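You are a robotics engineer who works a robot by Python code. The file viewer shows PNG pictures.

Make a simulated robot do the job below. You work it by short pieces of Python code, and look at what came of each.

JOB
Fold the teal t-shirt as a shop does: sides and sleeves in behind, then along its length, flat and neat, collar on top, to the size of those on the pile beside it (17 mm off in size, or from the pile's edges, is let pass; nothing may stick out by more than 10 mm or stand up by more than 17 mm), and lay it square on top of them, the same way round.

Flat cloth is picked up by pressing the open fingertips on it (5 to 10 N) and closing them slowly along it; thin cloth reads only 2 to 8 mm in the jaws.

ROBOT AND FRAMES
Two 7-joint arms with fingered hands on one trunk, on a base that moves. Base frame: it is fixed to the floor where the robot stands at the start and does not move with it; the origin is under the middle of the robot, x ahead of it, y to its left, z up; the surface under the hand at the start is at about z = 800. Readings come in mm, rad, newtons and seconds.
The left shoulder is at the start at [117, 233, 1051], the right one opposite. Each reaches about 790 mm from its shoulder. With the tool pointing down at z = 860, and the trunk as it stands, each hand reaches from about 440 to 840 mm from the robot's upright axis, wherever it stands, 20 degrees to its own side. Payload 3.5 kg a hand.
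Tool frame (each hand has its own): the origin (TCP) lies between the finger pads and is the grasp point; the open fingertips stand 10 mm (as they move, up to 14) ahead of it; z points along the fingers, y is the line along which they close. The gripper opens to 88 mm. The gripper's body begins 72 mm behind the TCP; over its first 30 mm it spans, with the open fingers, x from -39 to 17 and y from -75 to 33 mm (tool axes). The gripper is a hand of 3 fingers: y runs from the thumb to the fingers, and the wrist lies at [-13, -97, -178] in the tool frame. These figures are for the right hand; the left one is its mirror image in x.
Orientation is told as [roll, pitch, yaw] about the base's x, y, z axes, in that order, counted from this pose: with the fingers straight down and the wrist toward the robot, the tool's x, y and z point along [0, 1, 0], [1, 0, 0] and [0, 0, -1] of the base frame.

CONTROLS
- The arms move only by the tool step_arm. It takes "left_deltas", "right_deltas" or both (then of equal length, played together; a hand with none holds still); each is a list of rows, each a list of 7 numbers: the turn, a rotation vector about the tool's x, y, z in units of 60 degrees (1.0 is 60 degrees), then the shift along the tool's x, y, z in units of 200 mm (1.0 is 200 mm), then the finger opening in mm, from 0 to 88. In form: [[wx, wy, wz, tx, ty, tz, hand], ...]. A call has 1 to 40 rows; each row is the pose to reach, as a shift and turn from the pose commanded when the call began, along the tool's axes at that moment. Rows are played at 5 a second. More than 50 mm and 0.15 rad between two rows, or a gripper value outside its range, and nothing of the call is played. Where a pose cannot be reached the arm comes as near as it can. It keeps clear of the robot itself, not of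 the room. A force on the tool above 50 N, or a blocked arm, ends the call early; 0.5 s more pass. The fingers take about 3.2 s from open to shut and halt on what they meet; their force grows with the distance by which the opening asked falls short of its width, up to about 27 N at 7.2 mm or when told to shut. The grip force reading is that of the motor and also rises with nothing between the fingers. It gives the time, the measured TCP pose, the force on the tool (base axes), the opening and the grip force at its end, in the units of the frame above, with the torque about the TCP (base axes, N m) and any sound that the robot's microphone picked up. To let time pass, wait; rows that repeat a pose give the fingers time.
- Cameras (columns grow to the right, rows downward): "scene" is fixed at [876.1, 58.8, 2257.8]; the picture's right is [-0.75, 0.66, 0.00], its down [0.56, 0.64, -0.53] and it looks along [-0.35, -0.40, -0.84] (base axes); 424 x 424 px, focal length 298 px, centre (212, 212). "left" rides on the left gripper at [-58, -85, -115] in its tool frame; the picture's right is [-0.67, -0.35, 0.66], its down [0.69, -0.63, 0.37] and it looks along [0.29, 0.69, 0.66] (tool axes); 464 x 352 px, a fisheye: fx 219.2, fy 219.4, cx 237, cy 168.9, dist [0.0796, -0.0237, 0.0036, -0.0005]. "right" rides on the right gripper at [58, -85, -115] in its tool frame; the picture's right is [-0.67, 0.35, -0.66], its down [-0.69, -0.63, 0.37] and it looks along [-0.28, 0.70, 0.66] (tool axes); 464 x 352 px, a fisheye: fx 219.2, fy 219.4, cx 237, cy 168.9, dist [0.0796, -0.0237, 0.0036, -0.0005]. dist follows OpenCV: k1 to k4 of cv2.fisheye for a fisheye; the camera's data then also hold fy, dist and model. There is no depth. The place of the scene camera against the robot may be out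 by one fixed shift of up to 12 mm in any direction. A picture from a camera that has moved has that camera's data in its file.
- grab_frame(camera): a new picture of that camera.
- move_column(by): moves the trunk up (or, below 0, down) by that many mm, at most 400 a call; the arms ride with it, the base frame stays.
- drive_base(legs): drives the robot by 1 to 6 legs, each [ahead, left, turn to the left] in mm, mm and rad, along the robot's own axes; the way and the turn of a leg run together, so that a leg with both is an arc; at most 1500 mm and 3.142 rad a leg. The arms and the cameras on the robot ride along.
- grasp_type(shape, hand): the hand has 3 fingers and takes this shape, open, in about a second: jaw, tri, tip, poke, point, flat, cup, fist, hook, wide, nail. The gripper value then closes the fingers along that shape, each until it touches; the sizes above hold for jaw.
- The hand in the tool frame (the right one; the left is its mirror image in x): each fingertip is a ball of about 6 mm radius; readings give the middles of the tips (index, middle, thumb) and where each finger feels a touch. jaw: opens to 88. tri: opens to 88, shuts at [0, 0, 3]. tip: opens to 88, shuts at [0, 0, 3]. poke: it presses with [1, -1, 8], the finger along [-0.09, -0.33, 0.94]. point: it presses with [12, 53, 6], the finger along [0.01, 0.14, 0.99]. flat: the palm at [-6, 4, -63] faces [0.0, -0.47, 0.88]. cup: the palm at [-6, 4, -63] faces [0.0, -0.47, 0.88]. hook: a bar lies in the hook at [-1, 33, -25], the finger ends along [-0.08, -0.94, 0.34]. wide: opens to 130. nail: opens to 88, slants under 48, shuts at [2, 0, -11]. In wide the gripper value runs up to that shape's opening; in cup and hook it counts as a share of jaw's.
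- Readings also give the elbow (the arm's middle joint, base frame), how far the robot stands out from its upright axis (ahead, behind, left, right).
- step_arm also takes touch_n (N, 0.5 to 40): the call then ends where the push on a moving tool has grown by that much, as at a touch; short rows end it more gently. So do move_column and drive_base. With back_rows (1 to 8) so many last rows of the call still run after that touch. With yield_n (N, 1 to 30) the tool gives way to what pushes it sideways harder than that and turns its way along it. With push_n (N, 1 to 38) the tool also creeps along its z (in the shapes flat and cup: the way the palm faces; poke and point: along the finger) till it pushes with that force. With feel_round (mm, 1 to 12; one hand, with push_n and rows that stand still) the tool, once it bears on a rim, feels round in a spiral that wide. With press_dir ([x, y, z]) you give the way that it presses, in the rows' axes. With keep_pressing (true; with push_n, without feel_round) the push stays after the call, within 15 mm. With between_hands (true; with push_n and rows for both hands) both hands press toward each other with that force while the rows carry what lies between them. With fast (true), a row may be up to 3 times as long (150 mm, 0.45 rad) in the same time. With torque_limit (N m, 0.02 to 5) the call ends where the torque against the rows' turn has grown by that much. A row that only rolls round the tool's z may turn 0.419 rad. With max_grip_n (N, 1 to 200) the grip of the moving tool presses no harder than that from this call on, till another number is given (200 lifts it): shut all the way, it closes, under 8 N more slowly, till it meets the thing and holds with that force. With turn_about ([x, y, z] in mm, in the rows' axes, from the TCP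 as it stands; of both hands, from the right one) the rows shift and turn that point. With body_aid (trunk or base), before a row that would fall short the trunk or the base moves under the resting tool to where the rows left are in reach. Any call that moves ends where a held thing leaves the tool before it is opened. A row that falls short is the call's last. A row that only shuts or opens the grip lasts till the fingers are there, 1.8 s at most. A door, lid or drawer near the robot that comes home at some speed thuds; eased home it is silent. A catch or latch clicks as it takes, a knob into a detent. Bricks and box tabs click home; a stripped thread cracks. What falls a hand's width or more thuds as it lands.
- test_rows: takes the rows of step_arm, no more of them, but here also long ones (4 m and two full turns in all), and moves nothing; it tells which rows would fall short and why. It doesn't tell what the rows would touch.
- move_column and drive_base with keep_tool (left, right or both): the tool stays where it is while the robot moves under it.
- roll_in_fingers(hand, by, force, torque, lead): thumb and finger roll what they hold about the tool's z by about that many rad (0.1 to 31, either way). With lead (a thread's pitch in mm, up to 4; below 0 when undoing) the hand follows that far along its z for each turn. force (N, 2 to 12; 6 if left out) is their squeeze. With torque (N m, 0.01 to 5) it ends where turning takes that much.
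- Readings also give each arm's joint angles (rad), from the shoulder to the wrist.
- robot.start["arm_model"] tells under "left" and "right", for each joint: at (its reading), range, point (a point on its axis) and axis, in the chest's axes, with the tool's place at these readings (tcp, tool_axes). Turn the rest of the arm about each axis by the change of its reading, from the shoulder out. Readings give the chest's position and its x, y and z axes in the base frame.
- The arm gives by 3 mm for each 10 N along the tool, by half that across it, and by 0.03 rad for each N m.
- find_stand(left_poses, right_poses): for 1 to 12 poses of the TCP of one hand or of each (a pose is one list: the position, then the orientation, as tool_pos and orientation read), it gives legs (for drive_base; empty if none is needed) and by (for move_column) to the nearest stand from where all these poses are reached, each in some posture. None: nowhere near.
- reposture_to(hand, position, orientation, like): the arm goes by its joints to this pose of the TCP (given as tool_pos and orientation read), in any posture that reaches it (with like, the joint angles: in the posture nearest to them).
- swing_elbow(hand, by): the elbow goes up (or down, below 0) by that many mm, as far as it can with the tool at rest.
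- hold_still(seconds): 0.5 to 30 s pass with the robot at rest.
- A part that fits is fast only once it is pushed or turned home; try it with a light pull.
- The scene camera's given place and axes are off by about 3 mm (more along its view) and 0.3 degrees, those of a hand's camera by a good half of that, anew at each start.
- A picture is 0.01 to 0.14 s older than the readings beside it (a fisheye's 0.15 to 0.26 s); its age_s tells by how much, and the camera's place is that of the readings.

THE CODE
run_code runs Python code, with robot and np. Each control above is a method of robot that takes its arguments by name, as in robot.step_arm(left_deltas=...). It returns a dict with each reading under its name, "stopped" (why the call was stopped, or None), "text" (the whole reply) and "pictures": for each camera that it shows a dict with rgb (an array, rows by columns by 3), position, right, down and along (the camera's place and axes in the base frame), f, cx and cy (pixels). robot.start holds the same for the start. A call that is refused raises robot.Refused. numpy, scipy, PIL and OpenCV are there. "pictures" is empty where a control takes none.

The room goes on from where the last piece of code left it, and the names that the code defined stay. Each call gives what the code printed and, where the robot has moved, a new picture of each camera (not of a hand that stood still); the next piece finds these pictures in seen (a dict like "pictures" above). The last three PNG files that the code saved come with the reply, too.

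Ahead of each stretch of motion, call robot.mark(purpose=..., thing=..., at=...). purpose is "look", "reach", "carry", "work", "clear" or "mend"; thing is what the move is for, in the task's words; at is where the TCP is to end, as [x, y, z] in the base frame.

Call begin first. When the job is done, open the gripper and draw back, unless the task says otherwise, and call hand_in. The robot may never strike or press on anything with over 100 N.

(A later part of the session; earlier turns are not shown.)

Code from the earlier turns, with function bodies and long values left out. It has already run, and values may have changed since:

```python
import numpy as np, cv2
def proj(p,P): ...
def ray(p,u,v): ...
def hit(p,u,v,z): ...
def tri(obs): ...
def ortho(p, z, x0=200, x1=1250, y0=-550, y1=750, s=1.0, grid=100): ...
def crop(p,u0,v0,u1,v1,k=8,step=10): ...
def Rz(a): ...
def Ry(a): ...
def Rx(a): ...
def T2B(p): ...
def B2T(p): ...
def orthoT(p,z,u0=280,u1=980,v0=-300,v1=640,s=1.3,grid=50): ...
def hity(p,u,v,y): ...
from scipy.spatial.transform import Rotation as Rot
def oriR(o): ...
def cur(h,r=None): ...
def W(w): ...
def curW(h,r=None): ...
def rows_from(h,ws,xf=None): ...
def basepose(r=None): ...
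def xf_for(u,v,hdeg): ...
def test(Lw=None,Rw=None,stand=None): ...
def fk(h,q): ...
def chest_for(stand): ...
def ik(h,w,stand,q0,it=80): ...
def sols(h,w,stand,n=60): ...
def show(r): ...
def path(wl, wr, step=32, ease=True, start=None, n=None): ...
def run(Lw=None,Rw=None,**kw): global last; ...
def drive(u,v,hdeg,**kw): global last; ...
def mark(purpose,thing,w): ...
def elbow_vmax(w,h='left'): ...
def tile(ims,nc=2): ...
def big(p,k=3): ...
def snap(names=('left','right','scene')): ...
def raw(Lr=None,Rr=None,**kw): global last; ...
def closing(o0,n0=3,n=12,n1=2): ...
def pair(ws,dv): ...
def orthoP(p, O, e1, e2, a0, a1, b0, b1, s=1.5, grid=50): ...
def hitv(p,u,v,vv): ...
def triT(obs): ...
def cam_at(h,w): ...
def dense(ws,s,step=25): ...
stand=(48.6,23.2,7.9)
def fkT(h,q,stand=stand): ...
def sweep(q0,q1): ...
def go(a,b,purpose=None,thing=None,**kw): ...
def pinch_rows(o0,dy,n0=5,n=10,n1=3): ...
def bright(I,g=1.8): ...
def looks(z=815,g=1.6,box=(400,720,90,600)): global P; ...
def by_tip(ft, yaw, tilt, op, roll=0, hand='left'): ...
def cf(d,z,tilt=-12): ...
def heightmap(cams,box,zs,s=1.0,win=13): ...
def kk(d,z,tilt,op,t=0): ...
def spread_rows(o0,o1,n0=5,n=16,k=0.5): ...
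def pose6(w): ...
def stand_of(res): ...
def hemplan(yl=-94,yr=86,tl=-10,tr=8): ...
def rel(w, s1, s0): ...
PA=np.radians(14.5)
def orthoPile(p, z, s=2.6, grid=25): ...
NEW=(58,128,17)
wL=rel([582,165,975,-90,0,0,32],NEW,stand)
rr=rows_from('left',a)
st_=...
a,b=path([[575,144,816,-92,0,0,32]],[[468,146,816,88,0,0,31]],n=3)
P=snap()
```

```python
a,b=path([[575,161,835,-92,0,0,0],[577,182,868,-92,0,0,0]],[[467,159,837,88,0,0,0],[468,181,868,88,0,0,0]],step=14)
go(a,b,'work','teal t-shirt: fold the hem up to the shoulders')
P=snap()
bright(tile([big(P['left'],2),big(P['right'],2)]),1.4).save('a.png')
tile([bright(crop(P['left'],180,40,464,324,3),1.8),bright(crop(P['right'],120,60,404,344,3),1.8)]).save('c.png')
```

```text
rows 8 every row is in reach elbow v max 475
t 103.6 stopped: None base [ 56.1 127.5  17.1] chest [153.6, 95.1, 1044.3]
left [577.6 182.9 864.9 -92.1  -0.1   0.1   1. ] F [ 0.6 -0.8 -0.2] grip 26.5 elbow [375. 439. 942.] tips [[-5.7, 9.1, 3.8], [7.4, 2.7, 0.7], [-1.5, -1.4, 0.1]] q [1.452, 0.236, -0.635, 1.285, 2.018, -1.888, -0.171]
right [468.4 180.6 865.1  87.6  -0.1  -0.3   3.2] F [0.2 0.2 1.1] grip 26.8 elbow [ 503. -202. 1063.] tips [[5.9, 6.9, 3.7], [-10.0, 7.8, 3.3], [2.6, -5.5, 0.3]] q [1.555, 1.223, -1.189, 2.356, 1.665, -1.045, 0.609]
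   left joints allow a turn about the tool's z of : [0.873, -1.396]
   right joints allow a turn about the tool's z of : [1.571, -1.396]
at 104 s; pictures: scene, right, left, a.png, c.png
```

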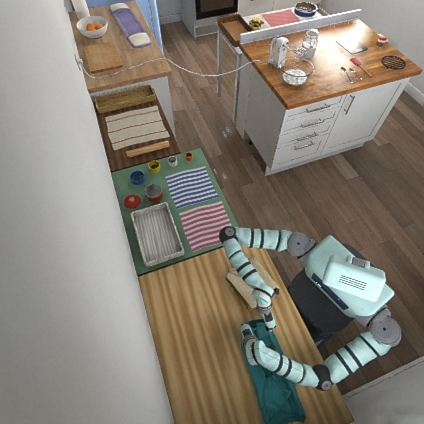

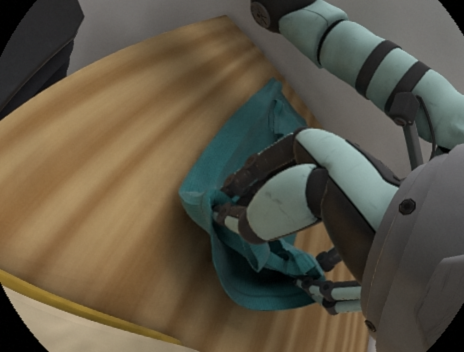

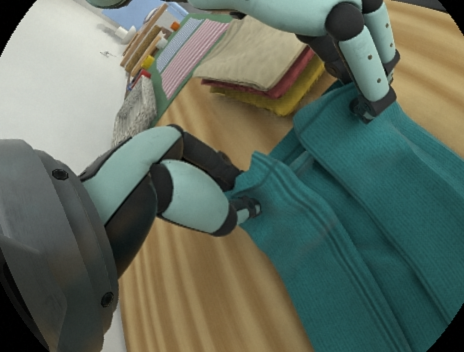

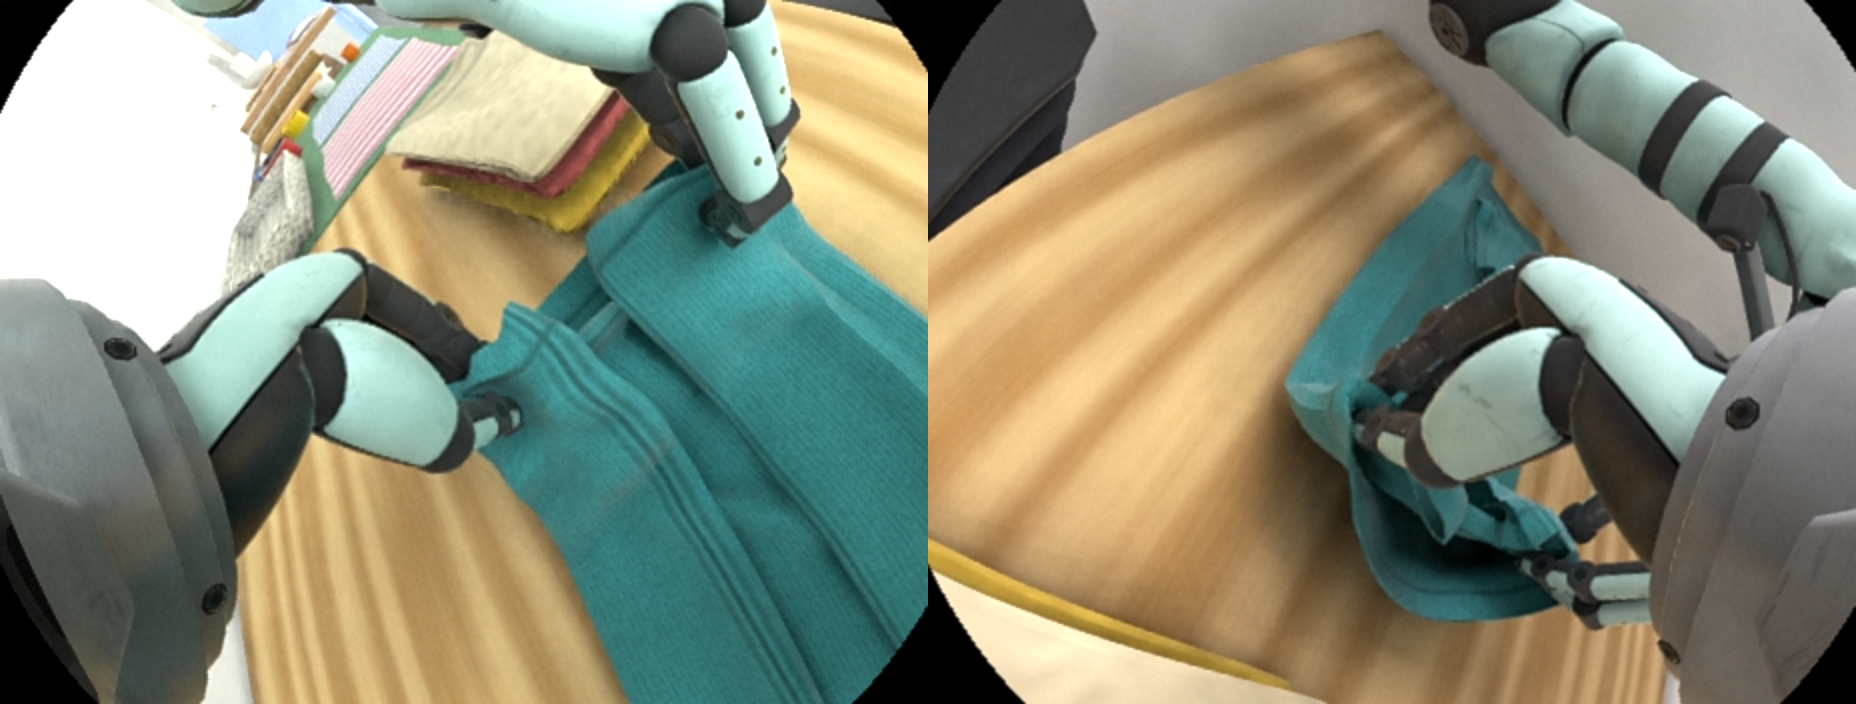

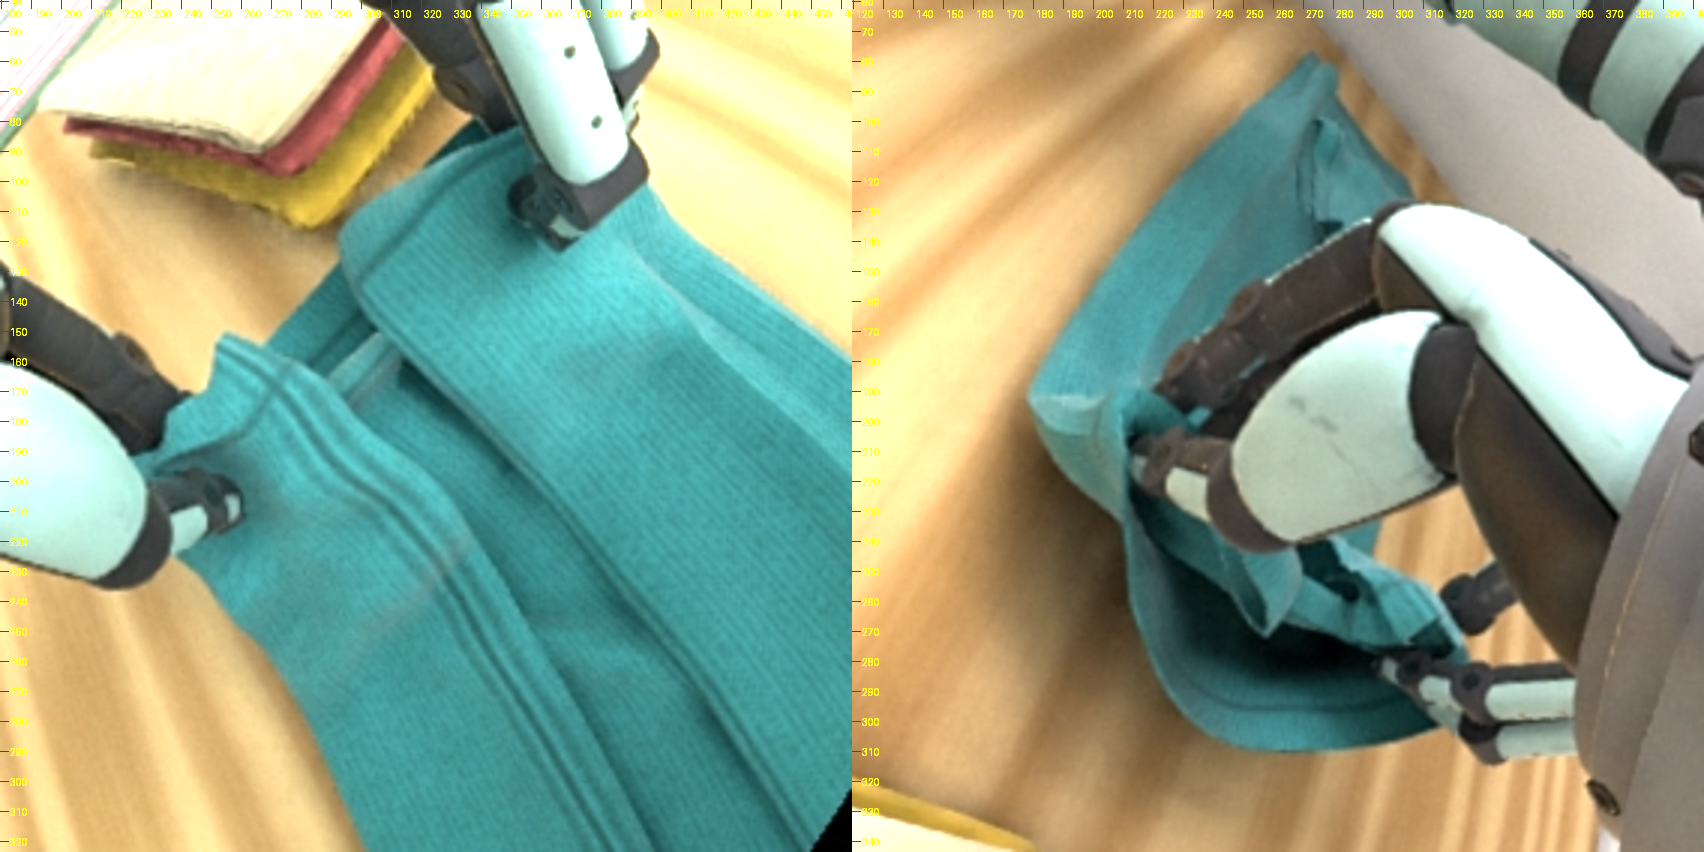

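```python
wl=[[582,245,912,-92,0,0,0],[590,335,938,-93,0,0,0],[597,425,900,-94,-3,0,0],[602,488,856,-95,-6,0,0]]
wr=[[475,246,912,88,0,0,0],[483,338,938,87,0,0,0],[490,430,900,86,0,0,0],[495,495,856,85,0,0,0]]
a,b=path(wl,wr,step=26)
print([elbow_vmax(w) for w in a[-5:]])
go(a,b,'work','teal t-shirt: fold the hem up to the shoulders')
P=snap()
bright(tile([big(P['left'],2),big(P['right'],2)]),1.5).save('a.png')
bright(orthoT(P['scene'],820,400,720,250,600,3,25),1.6).save('b.png')
```

```text
[(571, 524), (572, 540), (572, 553), (572, 561), (571, 564)]
rows 17 every row is in reach elbow v max 572
t 108.3 stopped: None base [ 56.1 127.5  17.1] chest [154.6, 97.1, 1044.0]
left [602.4 488.  855.7 -95.   -5.9   0.1   1. ] F [ 0.7  0.3 -0.9] grip 27.3 elbow [338. 554. 979.] tips [[-5.7, 9.1, 3.8], [7.4, 2.7, 0.7], [-1.5, -1.4, 0.1]] q [1.435, 0.649, -0.504, 0.935, 2.365, -2.325, -0.585]
right [494.1 494.7 855.3  85.1  -0.3   0.3   3. ] F [ 0.7 -0.9 -0.4] grip 27.1 elbow [ 485.  108. 1040.] tips [[5.9, 6.9, 3.7], [-10.0, 7.8, 3.3], [2.6, -5.5, 0.3]] q [1.852, 0.178, -1.271, 1.14, 1.707, -1.091, 0.485]
   left joints allow a turn about the tool's z of : [0.524, -1.222]
   right joints allow a turn about the tool's z of : [0.698, -0.698]
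at 108 s; pictures: scene, right, left, a.png, b.png
```

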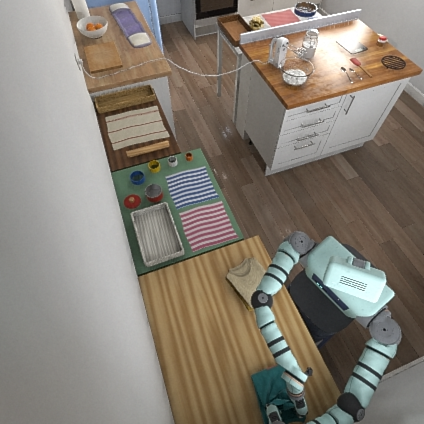

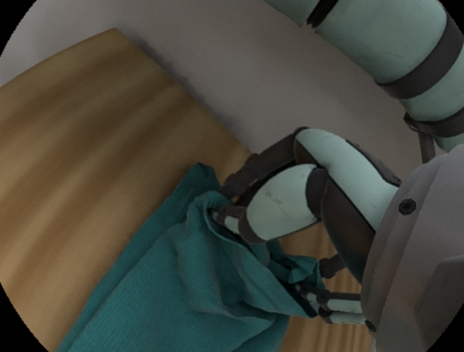

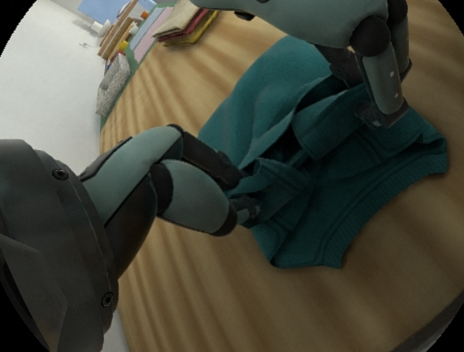

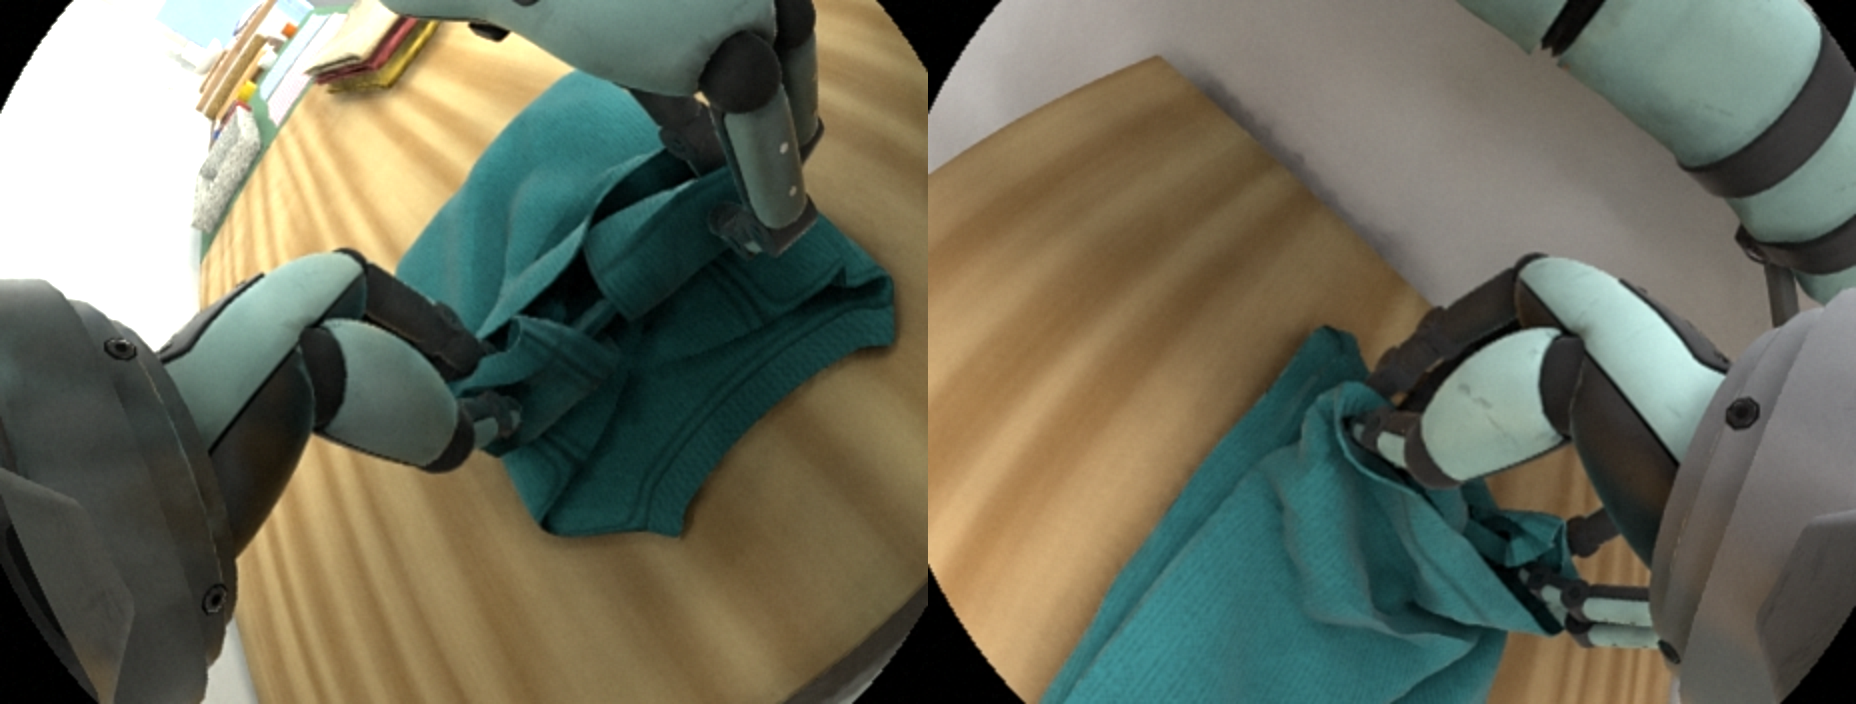

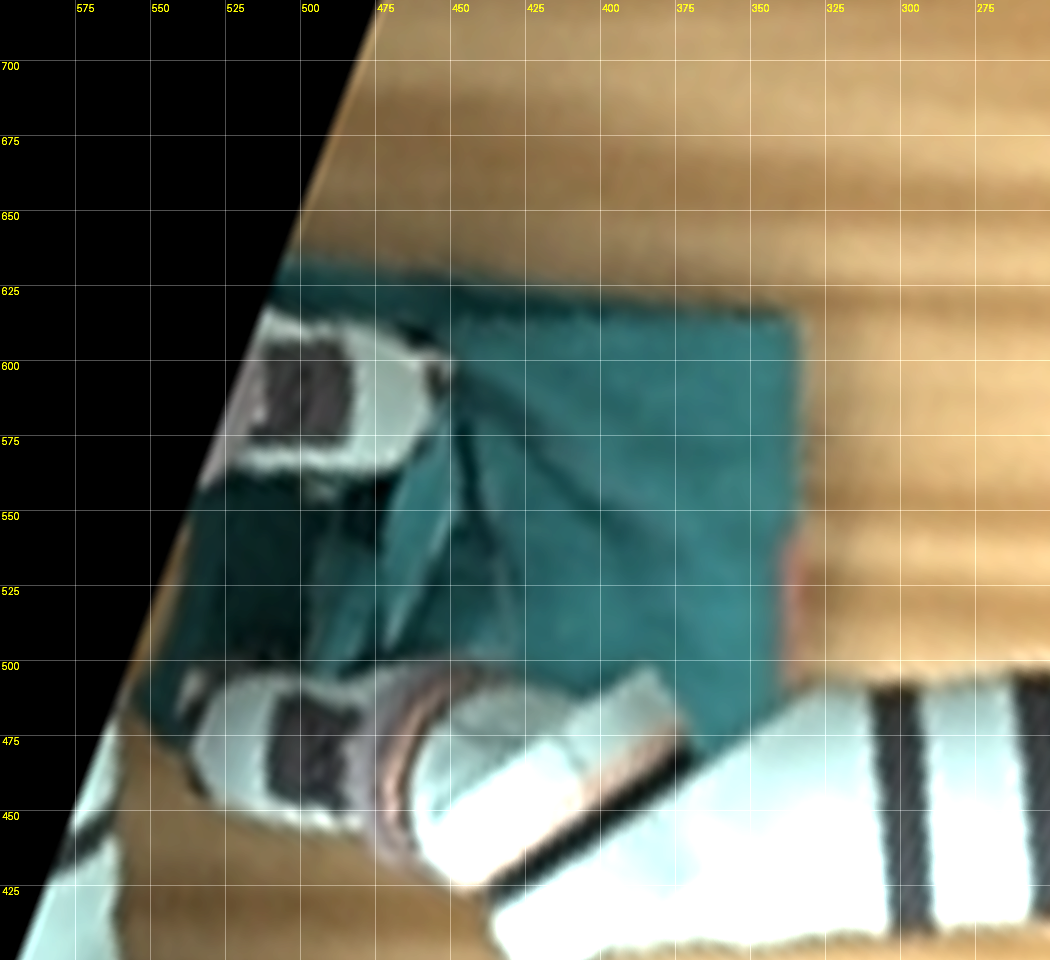

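```python
zl=[849,842,838,837,836,835,835,835,836,839]
dv=[4,7,9,10,12,17,24,31,37,42]
op=[0,0,0,7,12,16,16,16,16,16]
a=np.array([[602.5+.07*d,488+d,z,-95,t,0,o] for d,z,o,t in zip(dv,zl,op,np.linspace(-7,-16,10))])
b=np.array([[494.5+.07*d,495+d,z,85,t,0,o] for d,z,o,t in zip(dv,zl,op,np.linspace(1,8,10))])
print([elbow_vmax(w) for w in a[-4:]])
go(a,b,'work','teal t-shirt: lay the hem down at the shoulders')
P=snap()
bright(tile([big(P['left'],2),big(P['right'],2)]),1.6).save('a.png')
bright(orthoT(P['scene'],820,400,720,250,600,3,25),1.6).save('b.png')
```

```text
[(573, 565), (573, 569), (573, 571), (573, 573)]
rows 10 every row is in reach elbow v max 573
t 110.8 stopped: None base [ 56.1 127.5  17.1] chest [154.5, 97.6, 1044.0]
left [605.3 530.1 838.7 -95.1 -16.   -0.2  16. ] F [ 0.7 -0.1 -0.5] grip 0.0 elbow [337. 556. 981.] tips [[-4.6, 13.6, 2.9], [9.4, 14.3, 3.3], [-0.2, -14.3, 2.1]] q [1.443, 0.66, -0.536, 0.899, 2.203, -2.328, -0.663]
right [497.2 537.7 839.5  85.4   8.1  -0.1  17.5] F [-0.1 -0.3  0.5] grip 0.1 elbow [ 468.  127. 1015.] tips [[5.2, 13.4, 4.0], [-8.6, 13.0, 3.1], [0.2, -15.0, 1.7]] q [1.792, 0.073, -1.241, 0.997, 1.567, -0.895, 0.363]
   left joints allow a turn about the tool's z of : [0.524, -1.222]
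   right joints allow a turn about the tool's z of : [0.524, -0.524]
at 111 s; pictures: scene, right, left, a.png, b.png
```

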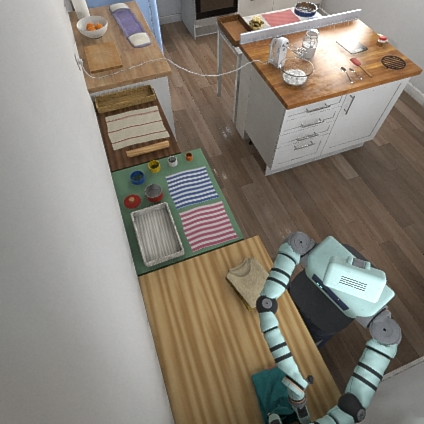

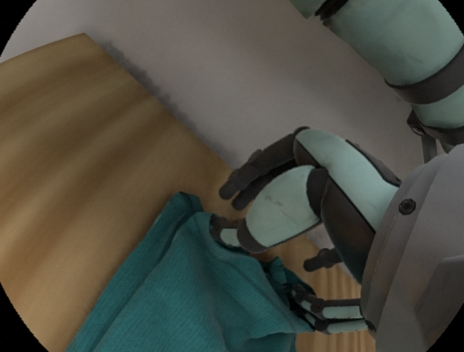

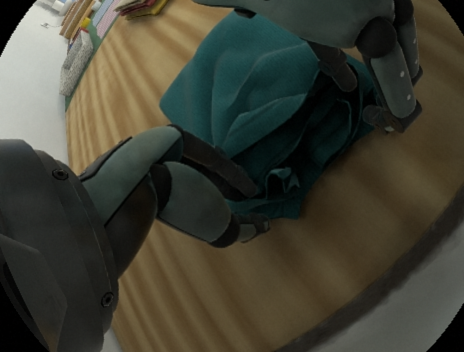

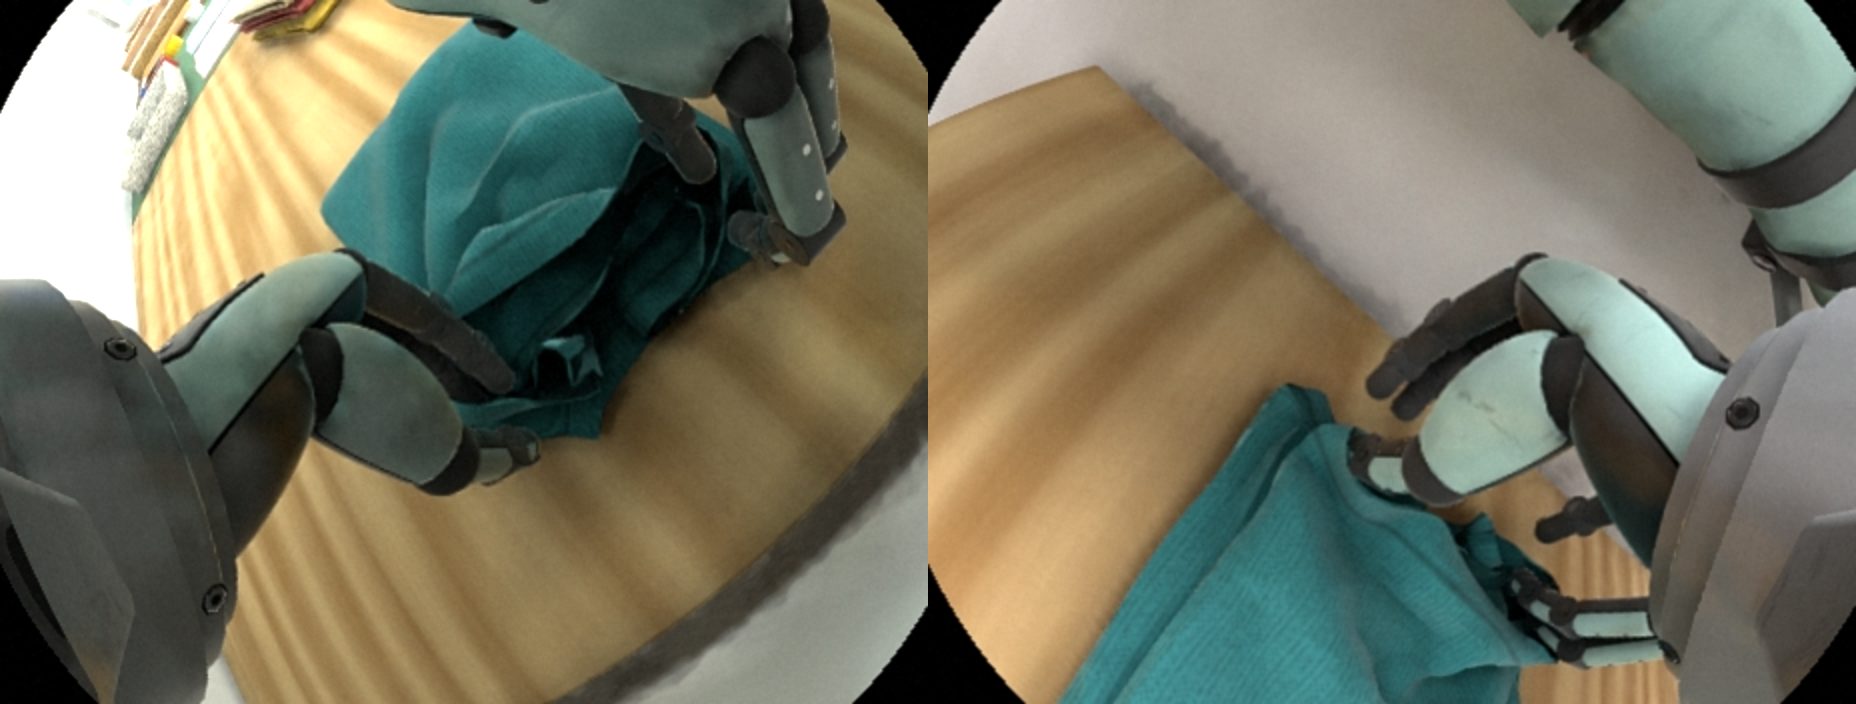

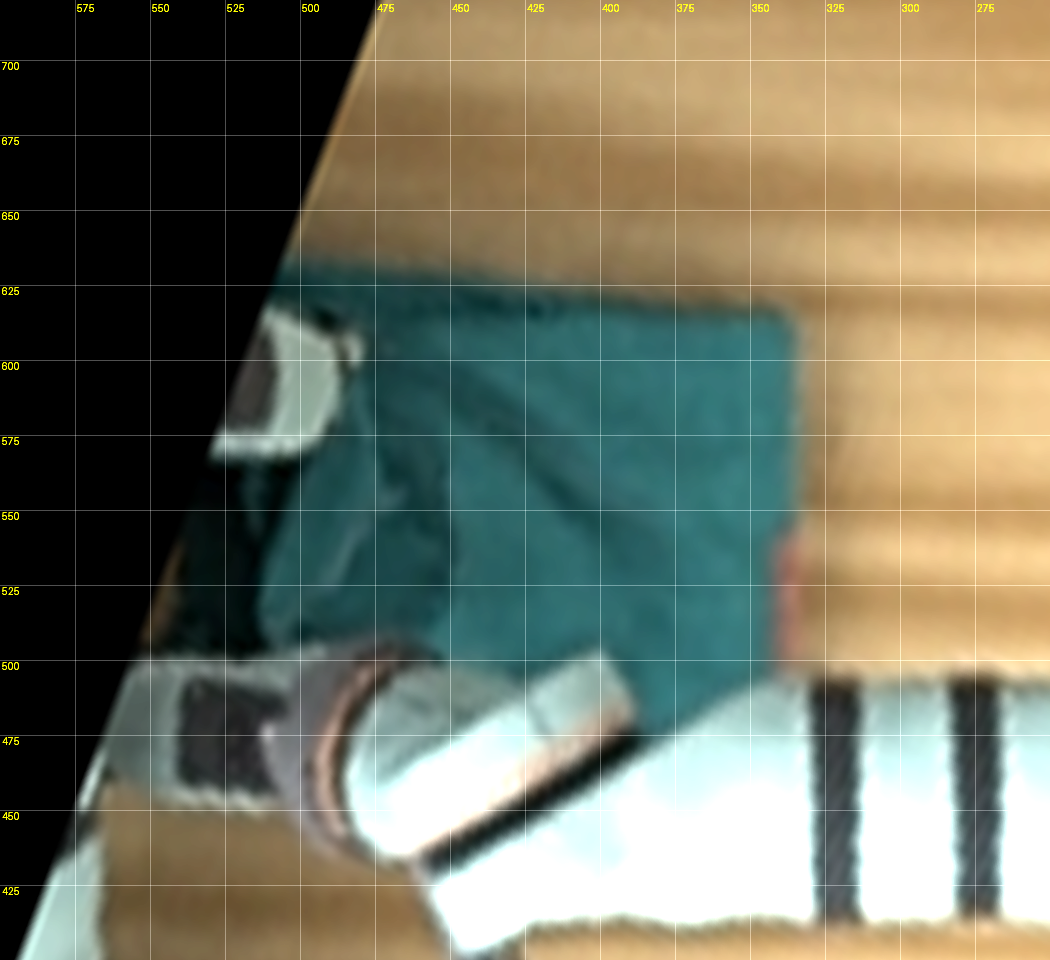

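```python
a,b=path([[605,535,870,-95,-16,0,18],[603,520,925,-95,-12,0,24],[598,450,965,-94,-4,0,32]],[[497,542,870,85,8,0,18],[495,520,925,85,6,0,24],[485,420,965,86,0,0,32]],step=28)
go(a,b,'clear','teal t-shirt')
P=snap();P9=P
bright(tile([big(P['left'],2),big(P['right'],2)]),1.6).save('a.png')
tile([bright(orthoT(P[k],828,420,680,300,600,2.6,25),2) for k in('left','right')]).save('c.png')
bright(orthoT(P['scene'],820,400,720,250,600,3,25),1.6).save('b.png')
```

```text
rows 11 every row is in reach elbow v max 574
t 113.8 stopped: None base [ 56.1 127.5  17.1] chest [154.6, 97.0, 1044.0]
left [597.5 449.7 965.8 -94.3  -4.1  -0.2  30.8] F [1.4 2.1 0.2] grip 0.2 elbow [ 349.  552. 1040.] tips [[-5.6, 21.4, 2.2], [9.2, 22.2, 3.3], [0.6, -21.1, 2.0]] q [1.639, 0.7, -0.59, 0.981, 2.648, -2.428, -0.297]
right [484.3 419.6 964.1  85.5   0.1   0.   30.5] F [-0.1  0.7  0.3] grip 0.0 elbow [ 516.   36. 1106.] tips [[5.0, 21.1, 3.9], [-9.4, 22.0, 3.2], [-1.4, -21.7, 2.0]] q [1.974, 0.487, -1.189, 1.534, 1.873, -1.262, 0.684]
   left joints allow a turn about the tool's z of : [0.175, -1.571]
   right joints allow a turn about the tool's z of : [1.396, -1.222]
at 114 s; pictures: scene, right, left, a.png, c.png, b.png
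```

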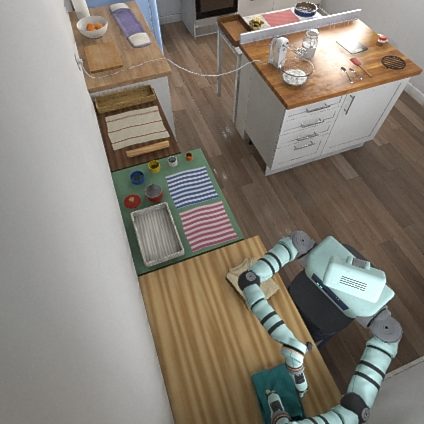

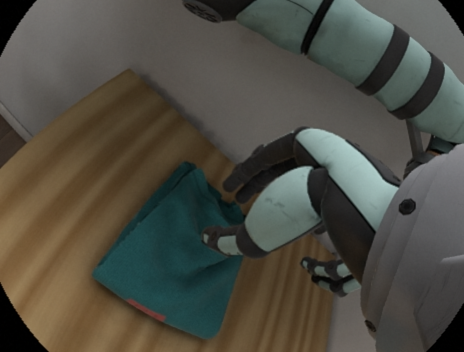

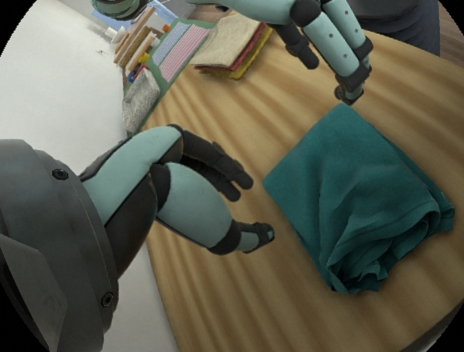

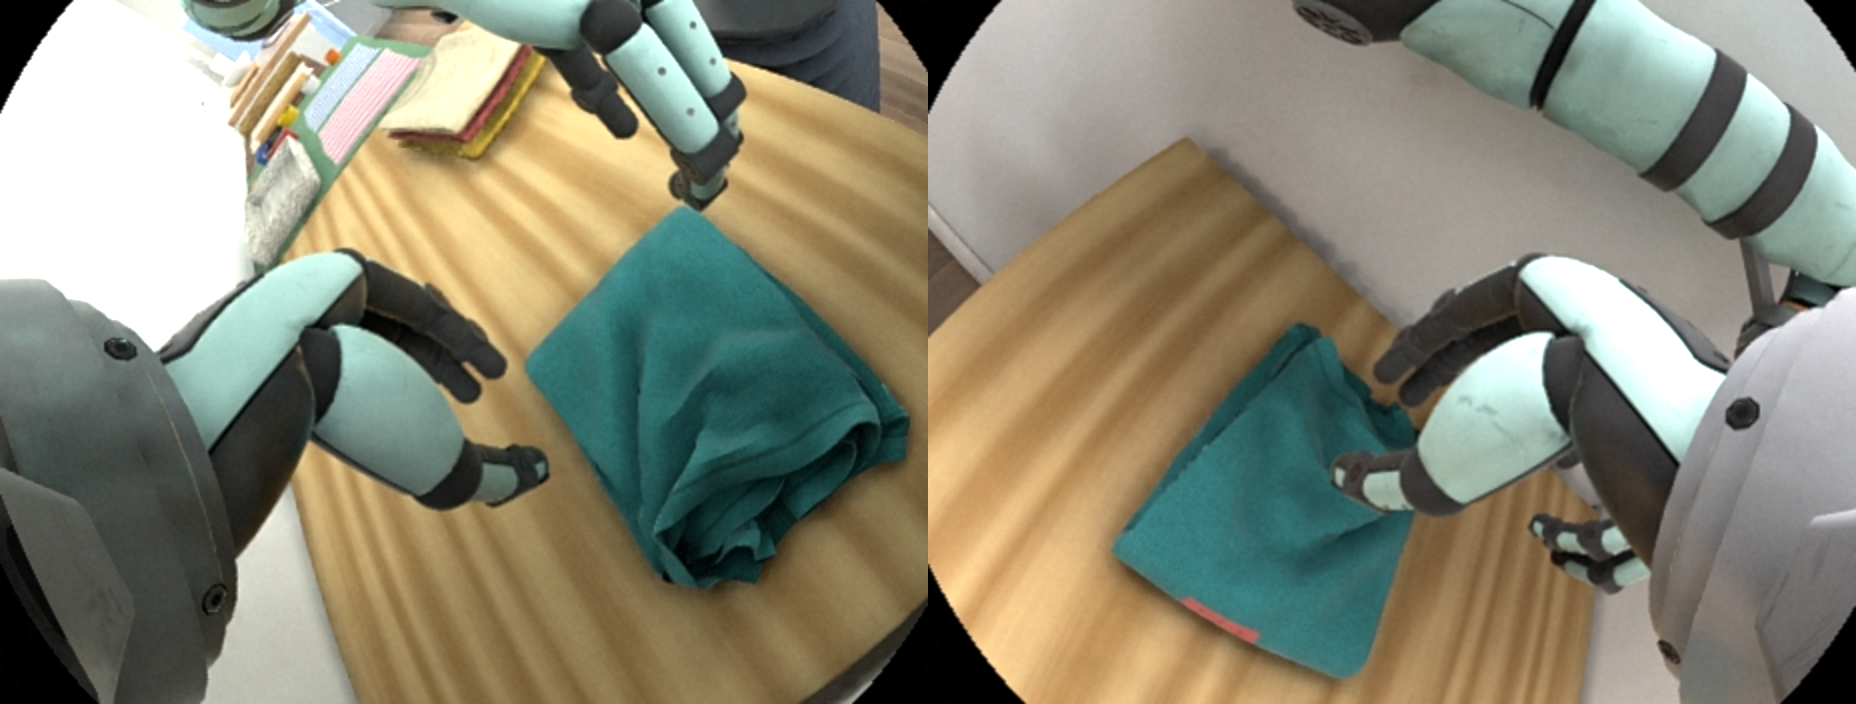

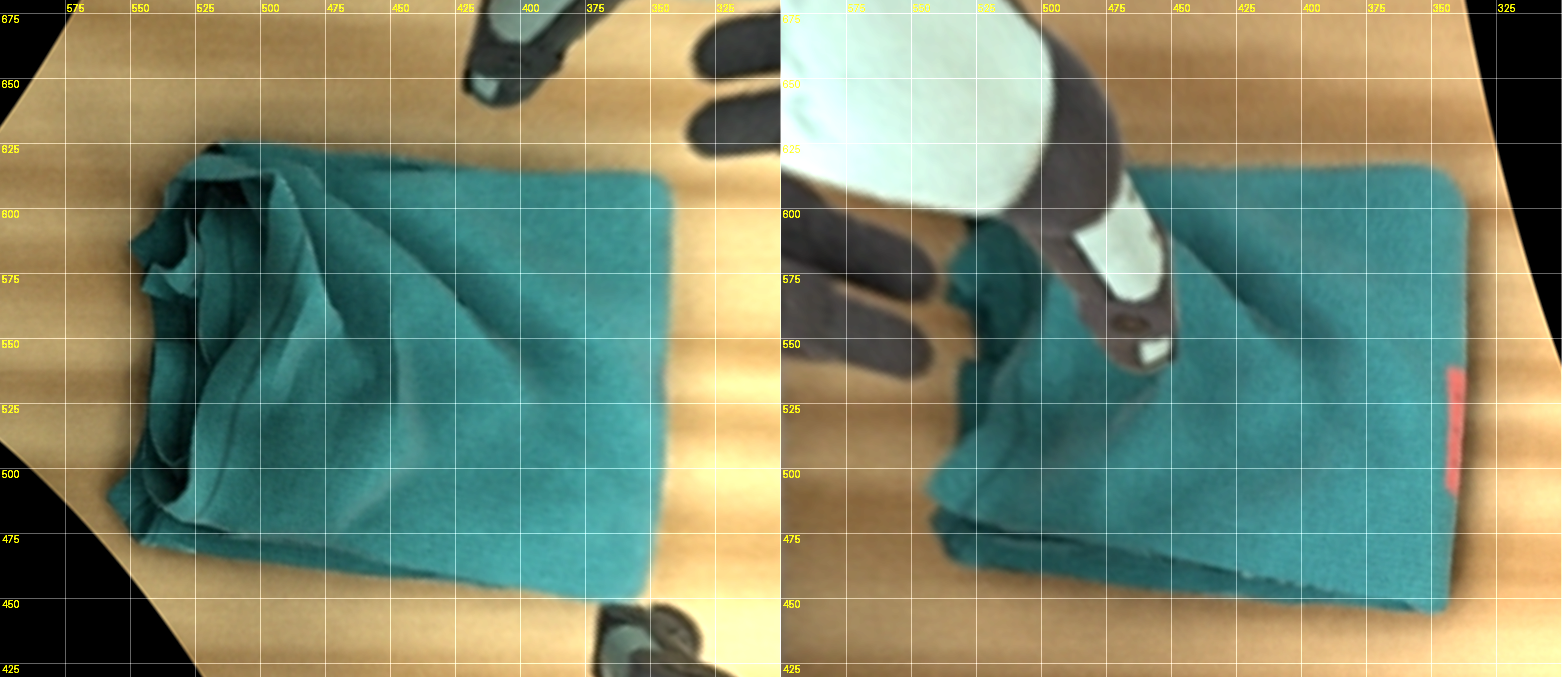

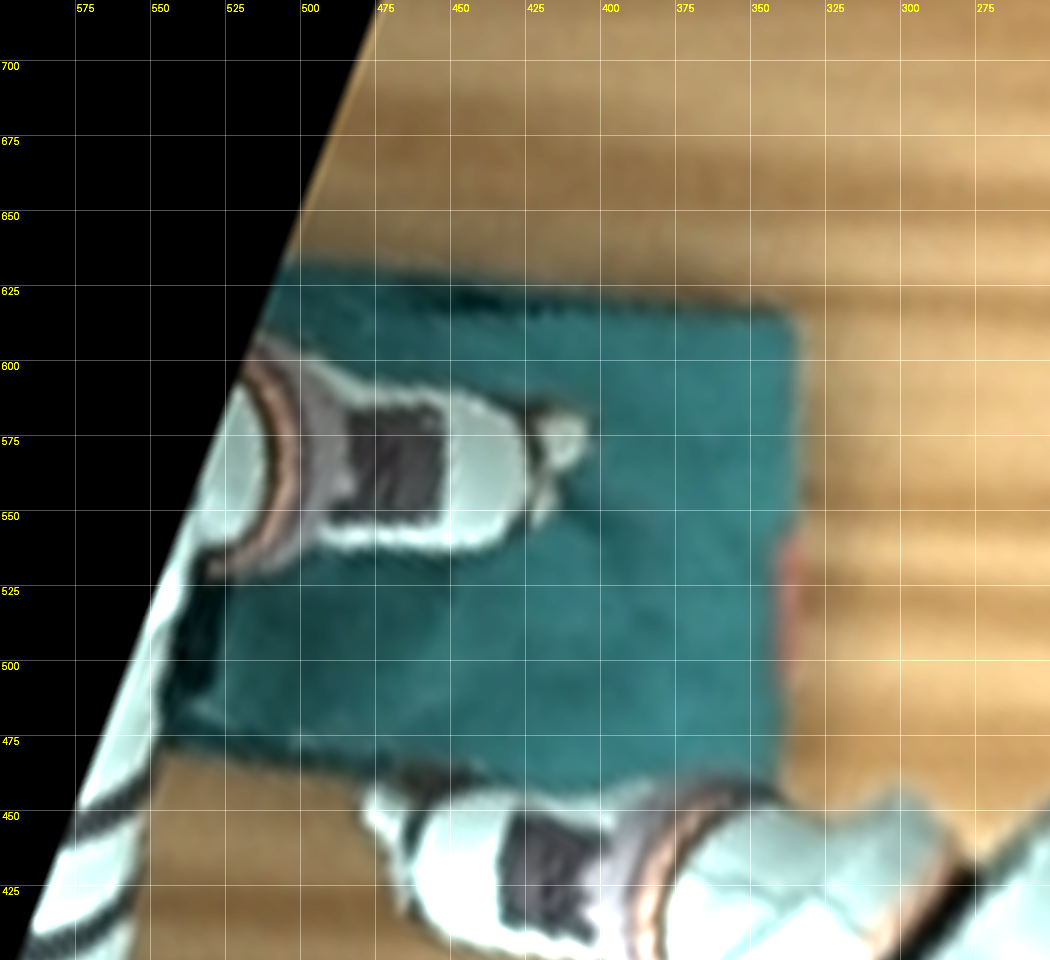

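```python
PAd=14.5
def pw(A,B,z,yaw,tilt,op=0):
    return [A*np.cos(PA)-B*np.sin(PA),A*np.sin(PA)+B*np.cos(PA),z,PAd+yaw,tilt,0,op]
def anchor_w(hand,ua,va,za,yaw,tilt,op):
    # TCP waypoint with the anchoring tip (left: thumb, right: fingers) at (ua,va,za)
    w=[0,0,0,yaw,tilt,0,op];_,Rm=W(w)
    off=B2T(Rm@(np.array([0,-(op/2+6),2.]) if hand=='left' else np.array([0,op/2+6,3.])))
    return [*(np.array([ua,va,za])-off),yaw,tilt,0,op]
gl=anchor_w('left',592,374,812.5,-94,-5.5,43);gr=anchor_w('right',473,381,812.5,86,7.5,43);print(np.array(gl),np.array(gr))
HERE=(56.1,127.5,17.1)
liftL=[gl,anchor_w('left',592,374,812.5,-94,-15,4),[592,345,900,-94,0,0,0],[585,300,1000,-92,10,0,0],[575,250,1075,-88,15,0,0]]
liftR=[gr,anchor_w('right',473,381,812.5,86,17,4),[473,352,900,86,0,0,0],[466,304,1000,88,-5,0,0],[456,246,1075,92,-8,0,0]]
print(test(liftL,liftR))
layL=[pw(485,-255,1060,-90,20),pw(485,-170,980,-90,30),pw(485,-58,885,-90,40),pw(485,-10,885,-90,40,30)]
layR=[pw(366,-255,1060,90,-15),pw(366,-170,980,90,-28),pw(366,-58,885,90,-40),pw(366,-10,885,90,-40,30)]
for s in [(-50,-60,10),(-50,-120,15),(-30,-150,20),(-60,-200,25),(-20,-200,30),(-80,-100,10),(-40,-250,30)]:
    t=test([rel(liftL[-1],HERE,s)]+layL,[rel(liftR[-1],HERE,s)]+layR,s)
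    print(s,np.array(rel(liftL[-1],HERE,s)[:4]).round(),np.array(rel(liftR[-1],HERE,s)[:4]).round(),' | '.join(';'.join(l.split(';')[:2]) for l in t.split('\n')))
```

```text
[590.1 346.5 811.9 -94.   -5.5   0.   43. ] [471.1 353.4 811.9  86.    7.5   0.   43. ]
every row is in reach
(-50, -60, 10) [ 480.   -3. 1075.  -95.] [ 361.    8. 1075.   85.] every row is in reach
(-50, -120, 15) [ 473.  -17. 1075.  -90.] [ 354.  -16. 1075.   90.] every row is in reach
(-30, -150, 20) [ 482.   -1. 1075.  -85.] [ 363.  -11. 1075.   95.] every row is in reach
(-60, -200, 25) [ 437.   -7. 1075.  -80.] [ 320.  -28. 1075.  100.] every row is in reach
(-20, -200, 30) [ 458.   35. 1075.  -75.] [ 343.    5. 1075.  105.] every row is in reach
(-80, -100, 10) [ 450.  -43. 1075.  -95.] [ 331.  -32. 1075.   85.] every row is in reach
(-40, -250, 30) [ 438.  -15. 1075.  -75.] [ 323.  -45. 1075.  105.] every row is in reach
at 114 s; pictures: scene
```

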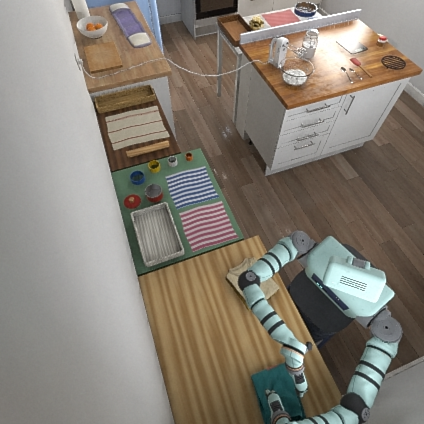

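```python
def up(w,z): return [w[0],w[1],z,*w[3:]]
a,b=path([[592,362,905,-94,-5,0,43],up(gl,850),up(gl,818)],[[474,364,905,86,6,0,43],up(gr,850),up(gr,818)],step=22)
go(a,b,'reach','teal t-shirt, folded end')
P=snap()
bright(tile([big(P['left'],2),big(P['right'],2)]),1.5).save('a.png')
tile([bright(orthoT(P[k],812,420,650,280,480,4,10),1.8) for k in('left','right')]).save('c.png')
```

```text
rows 12 every row is in reach elbow v max 565
t 117.3 stopped: None base [ 56.1 127.5  17.1] chest [154.0, 96.1, 1043.6]
left [591.5 346.3 817.4 -93.9  -5.5   0.3  42. ] F [ 0.4 -0.7  1.3] grip 0.0 elbow [344. 513. 926.] tips [[-5.3, 26.9, 3.0], [9.6, 27.2, 3.4], [-0.4, -28.2, 1.6]] q [1.325, 0.464, -0.546, 1.236, 2.126, -2.089, -0.396]
right [471.5 353.1 818.5  86.3   7.4  -0.1  42. ] F [0.  0.4 1.3] grip 0.1 elbow [533. -49. 996.] tips [[5.3, 27.5, 3.9], [-8.9, 26.7, 3.1], [-0.1, -28.2, 1.6]] q [1.567, 0.658, -1.276, 1.923, 1.295, -0.986, 0.778]
   left joints allow a turn about the tool's z of : [1.047, -1.222]
   right joints allow a turn about the tool's z of : [1.571, -1.571]
at 117 s; pictures: scene, right, left, a.png, c.png
```

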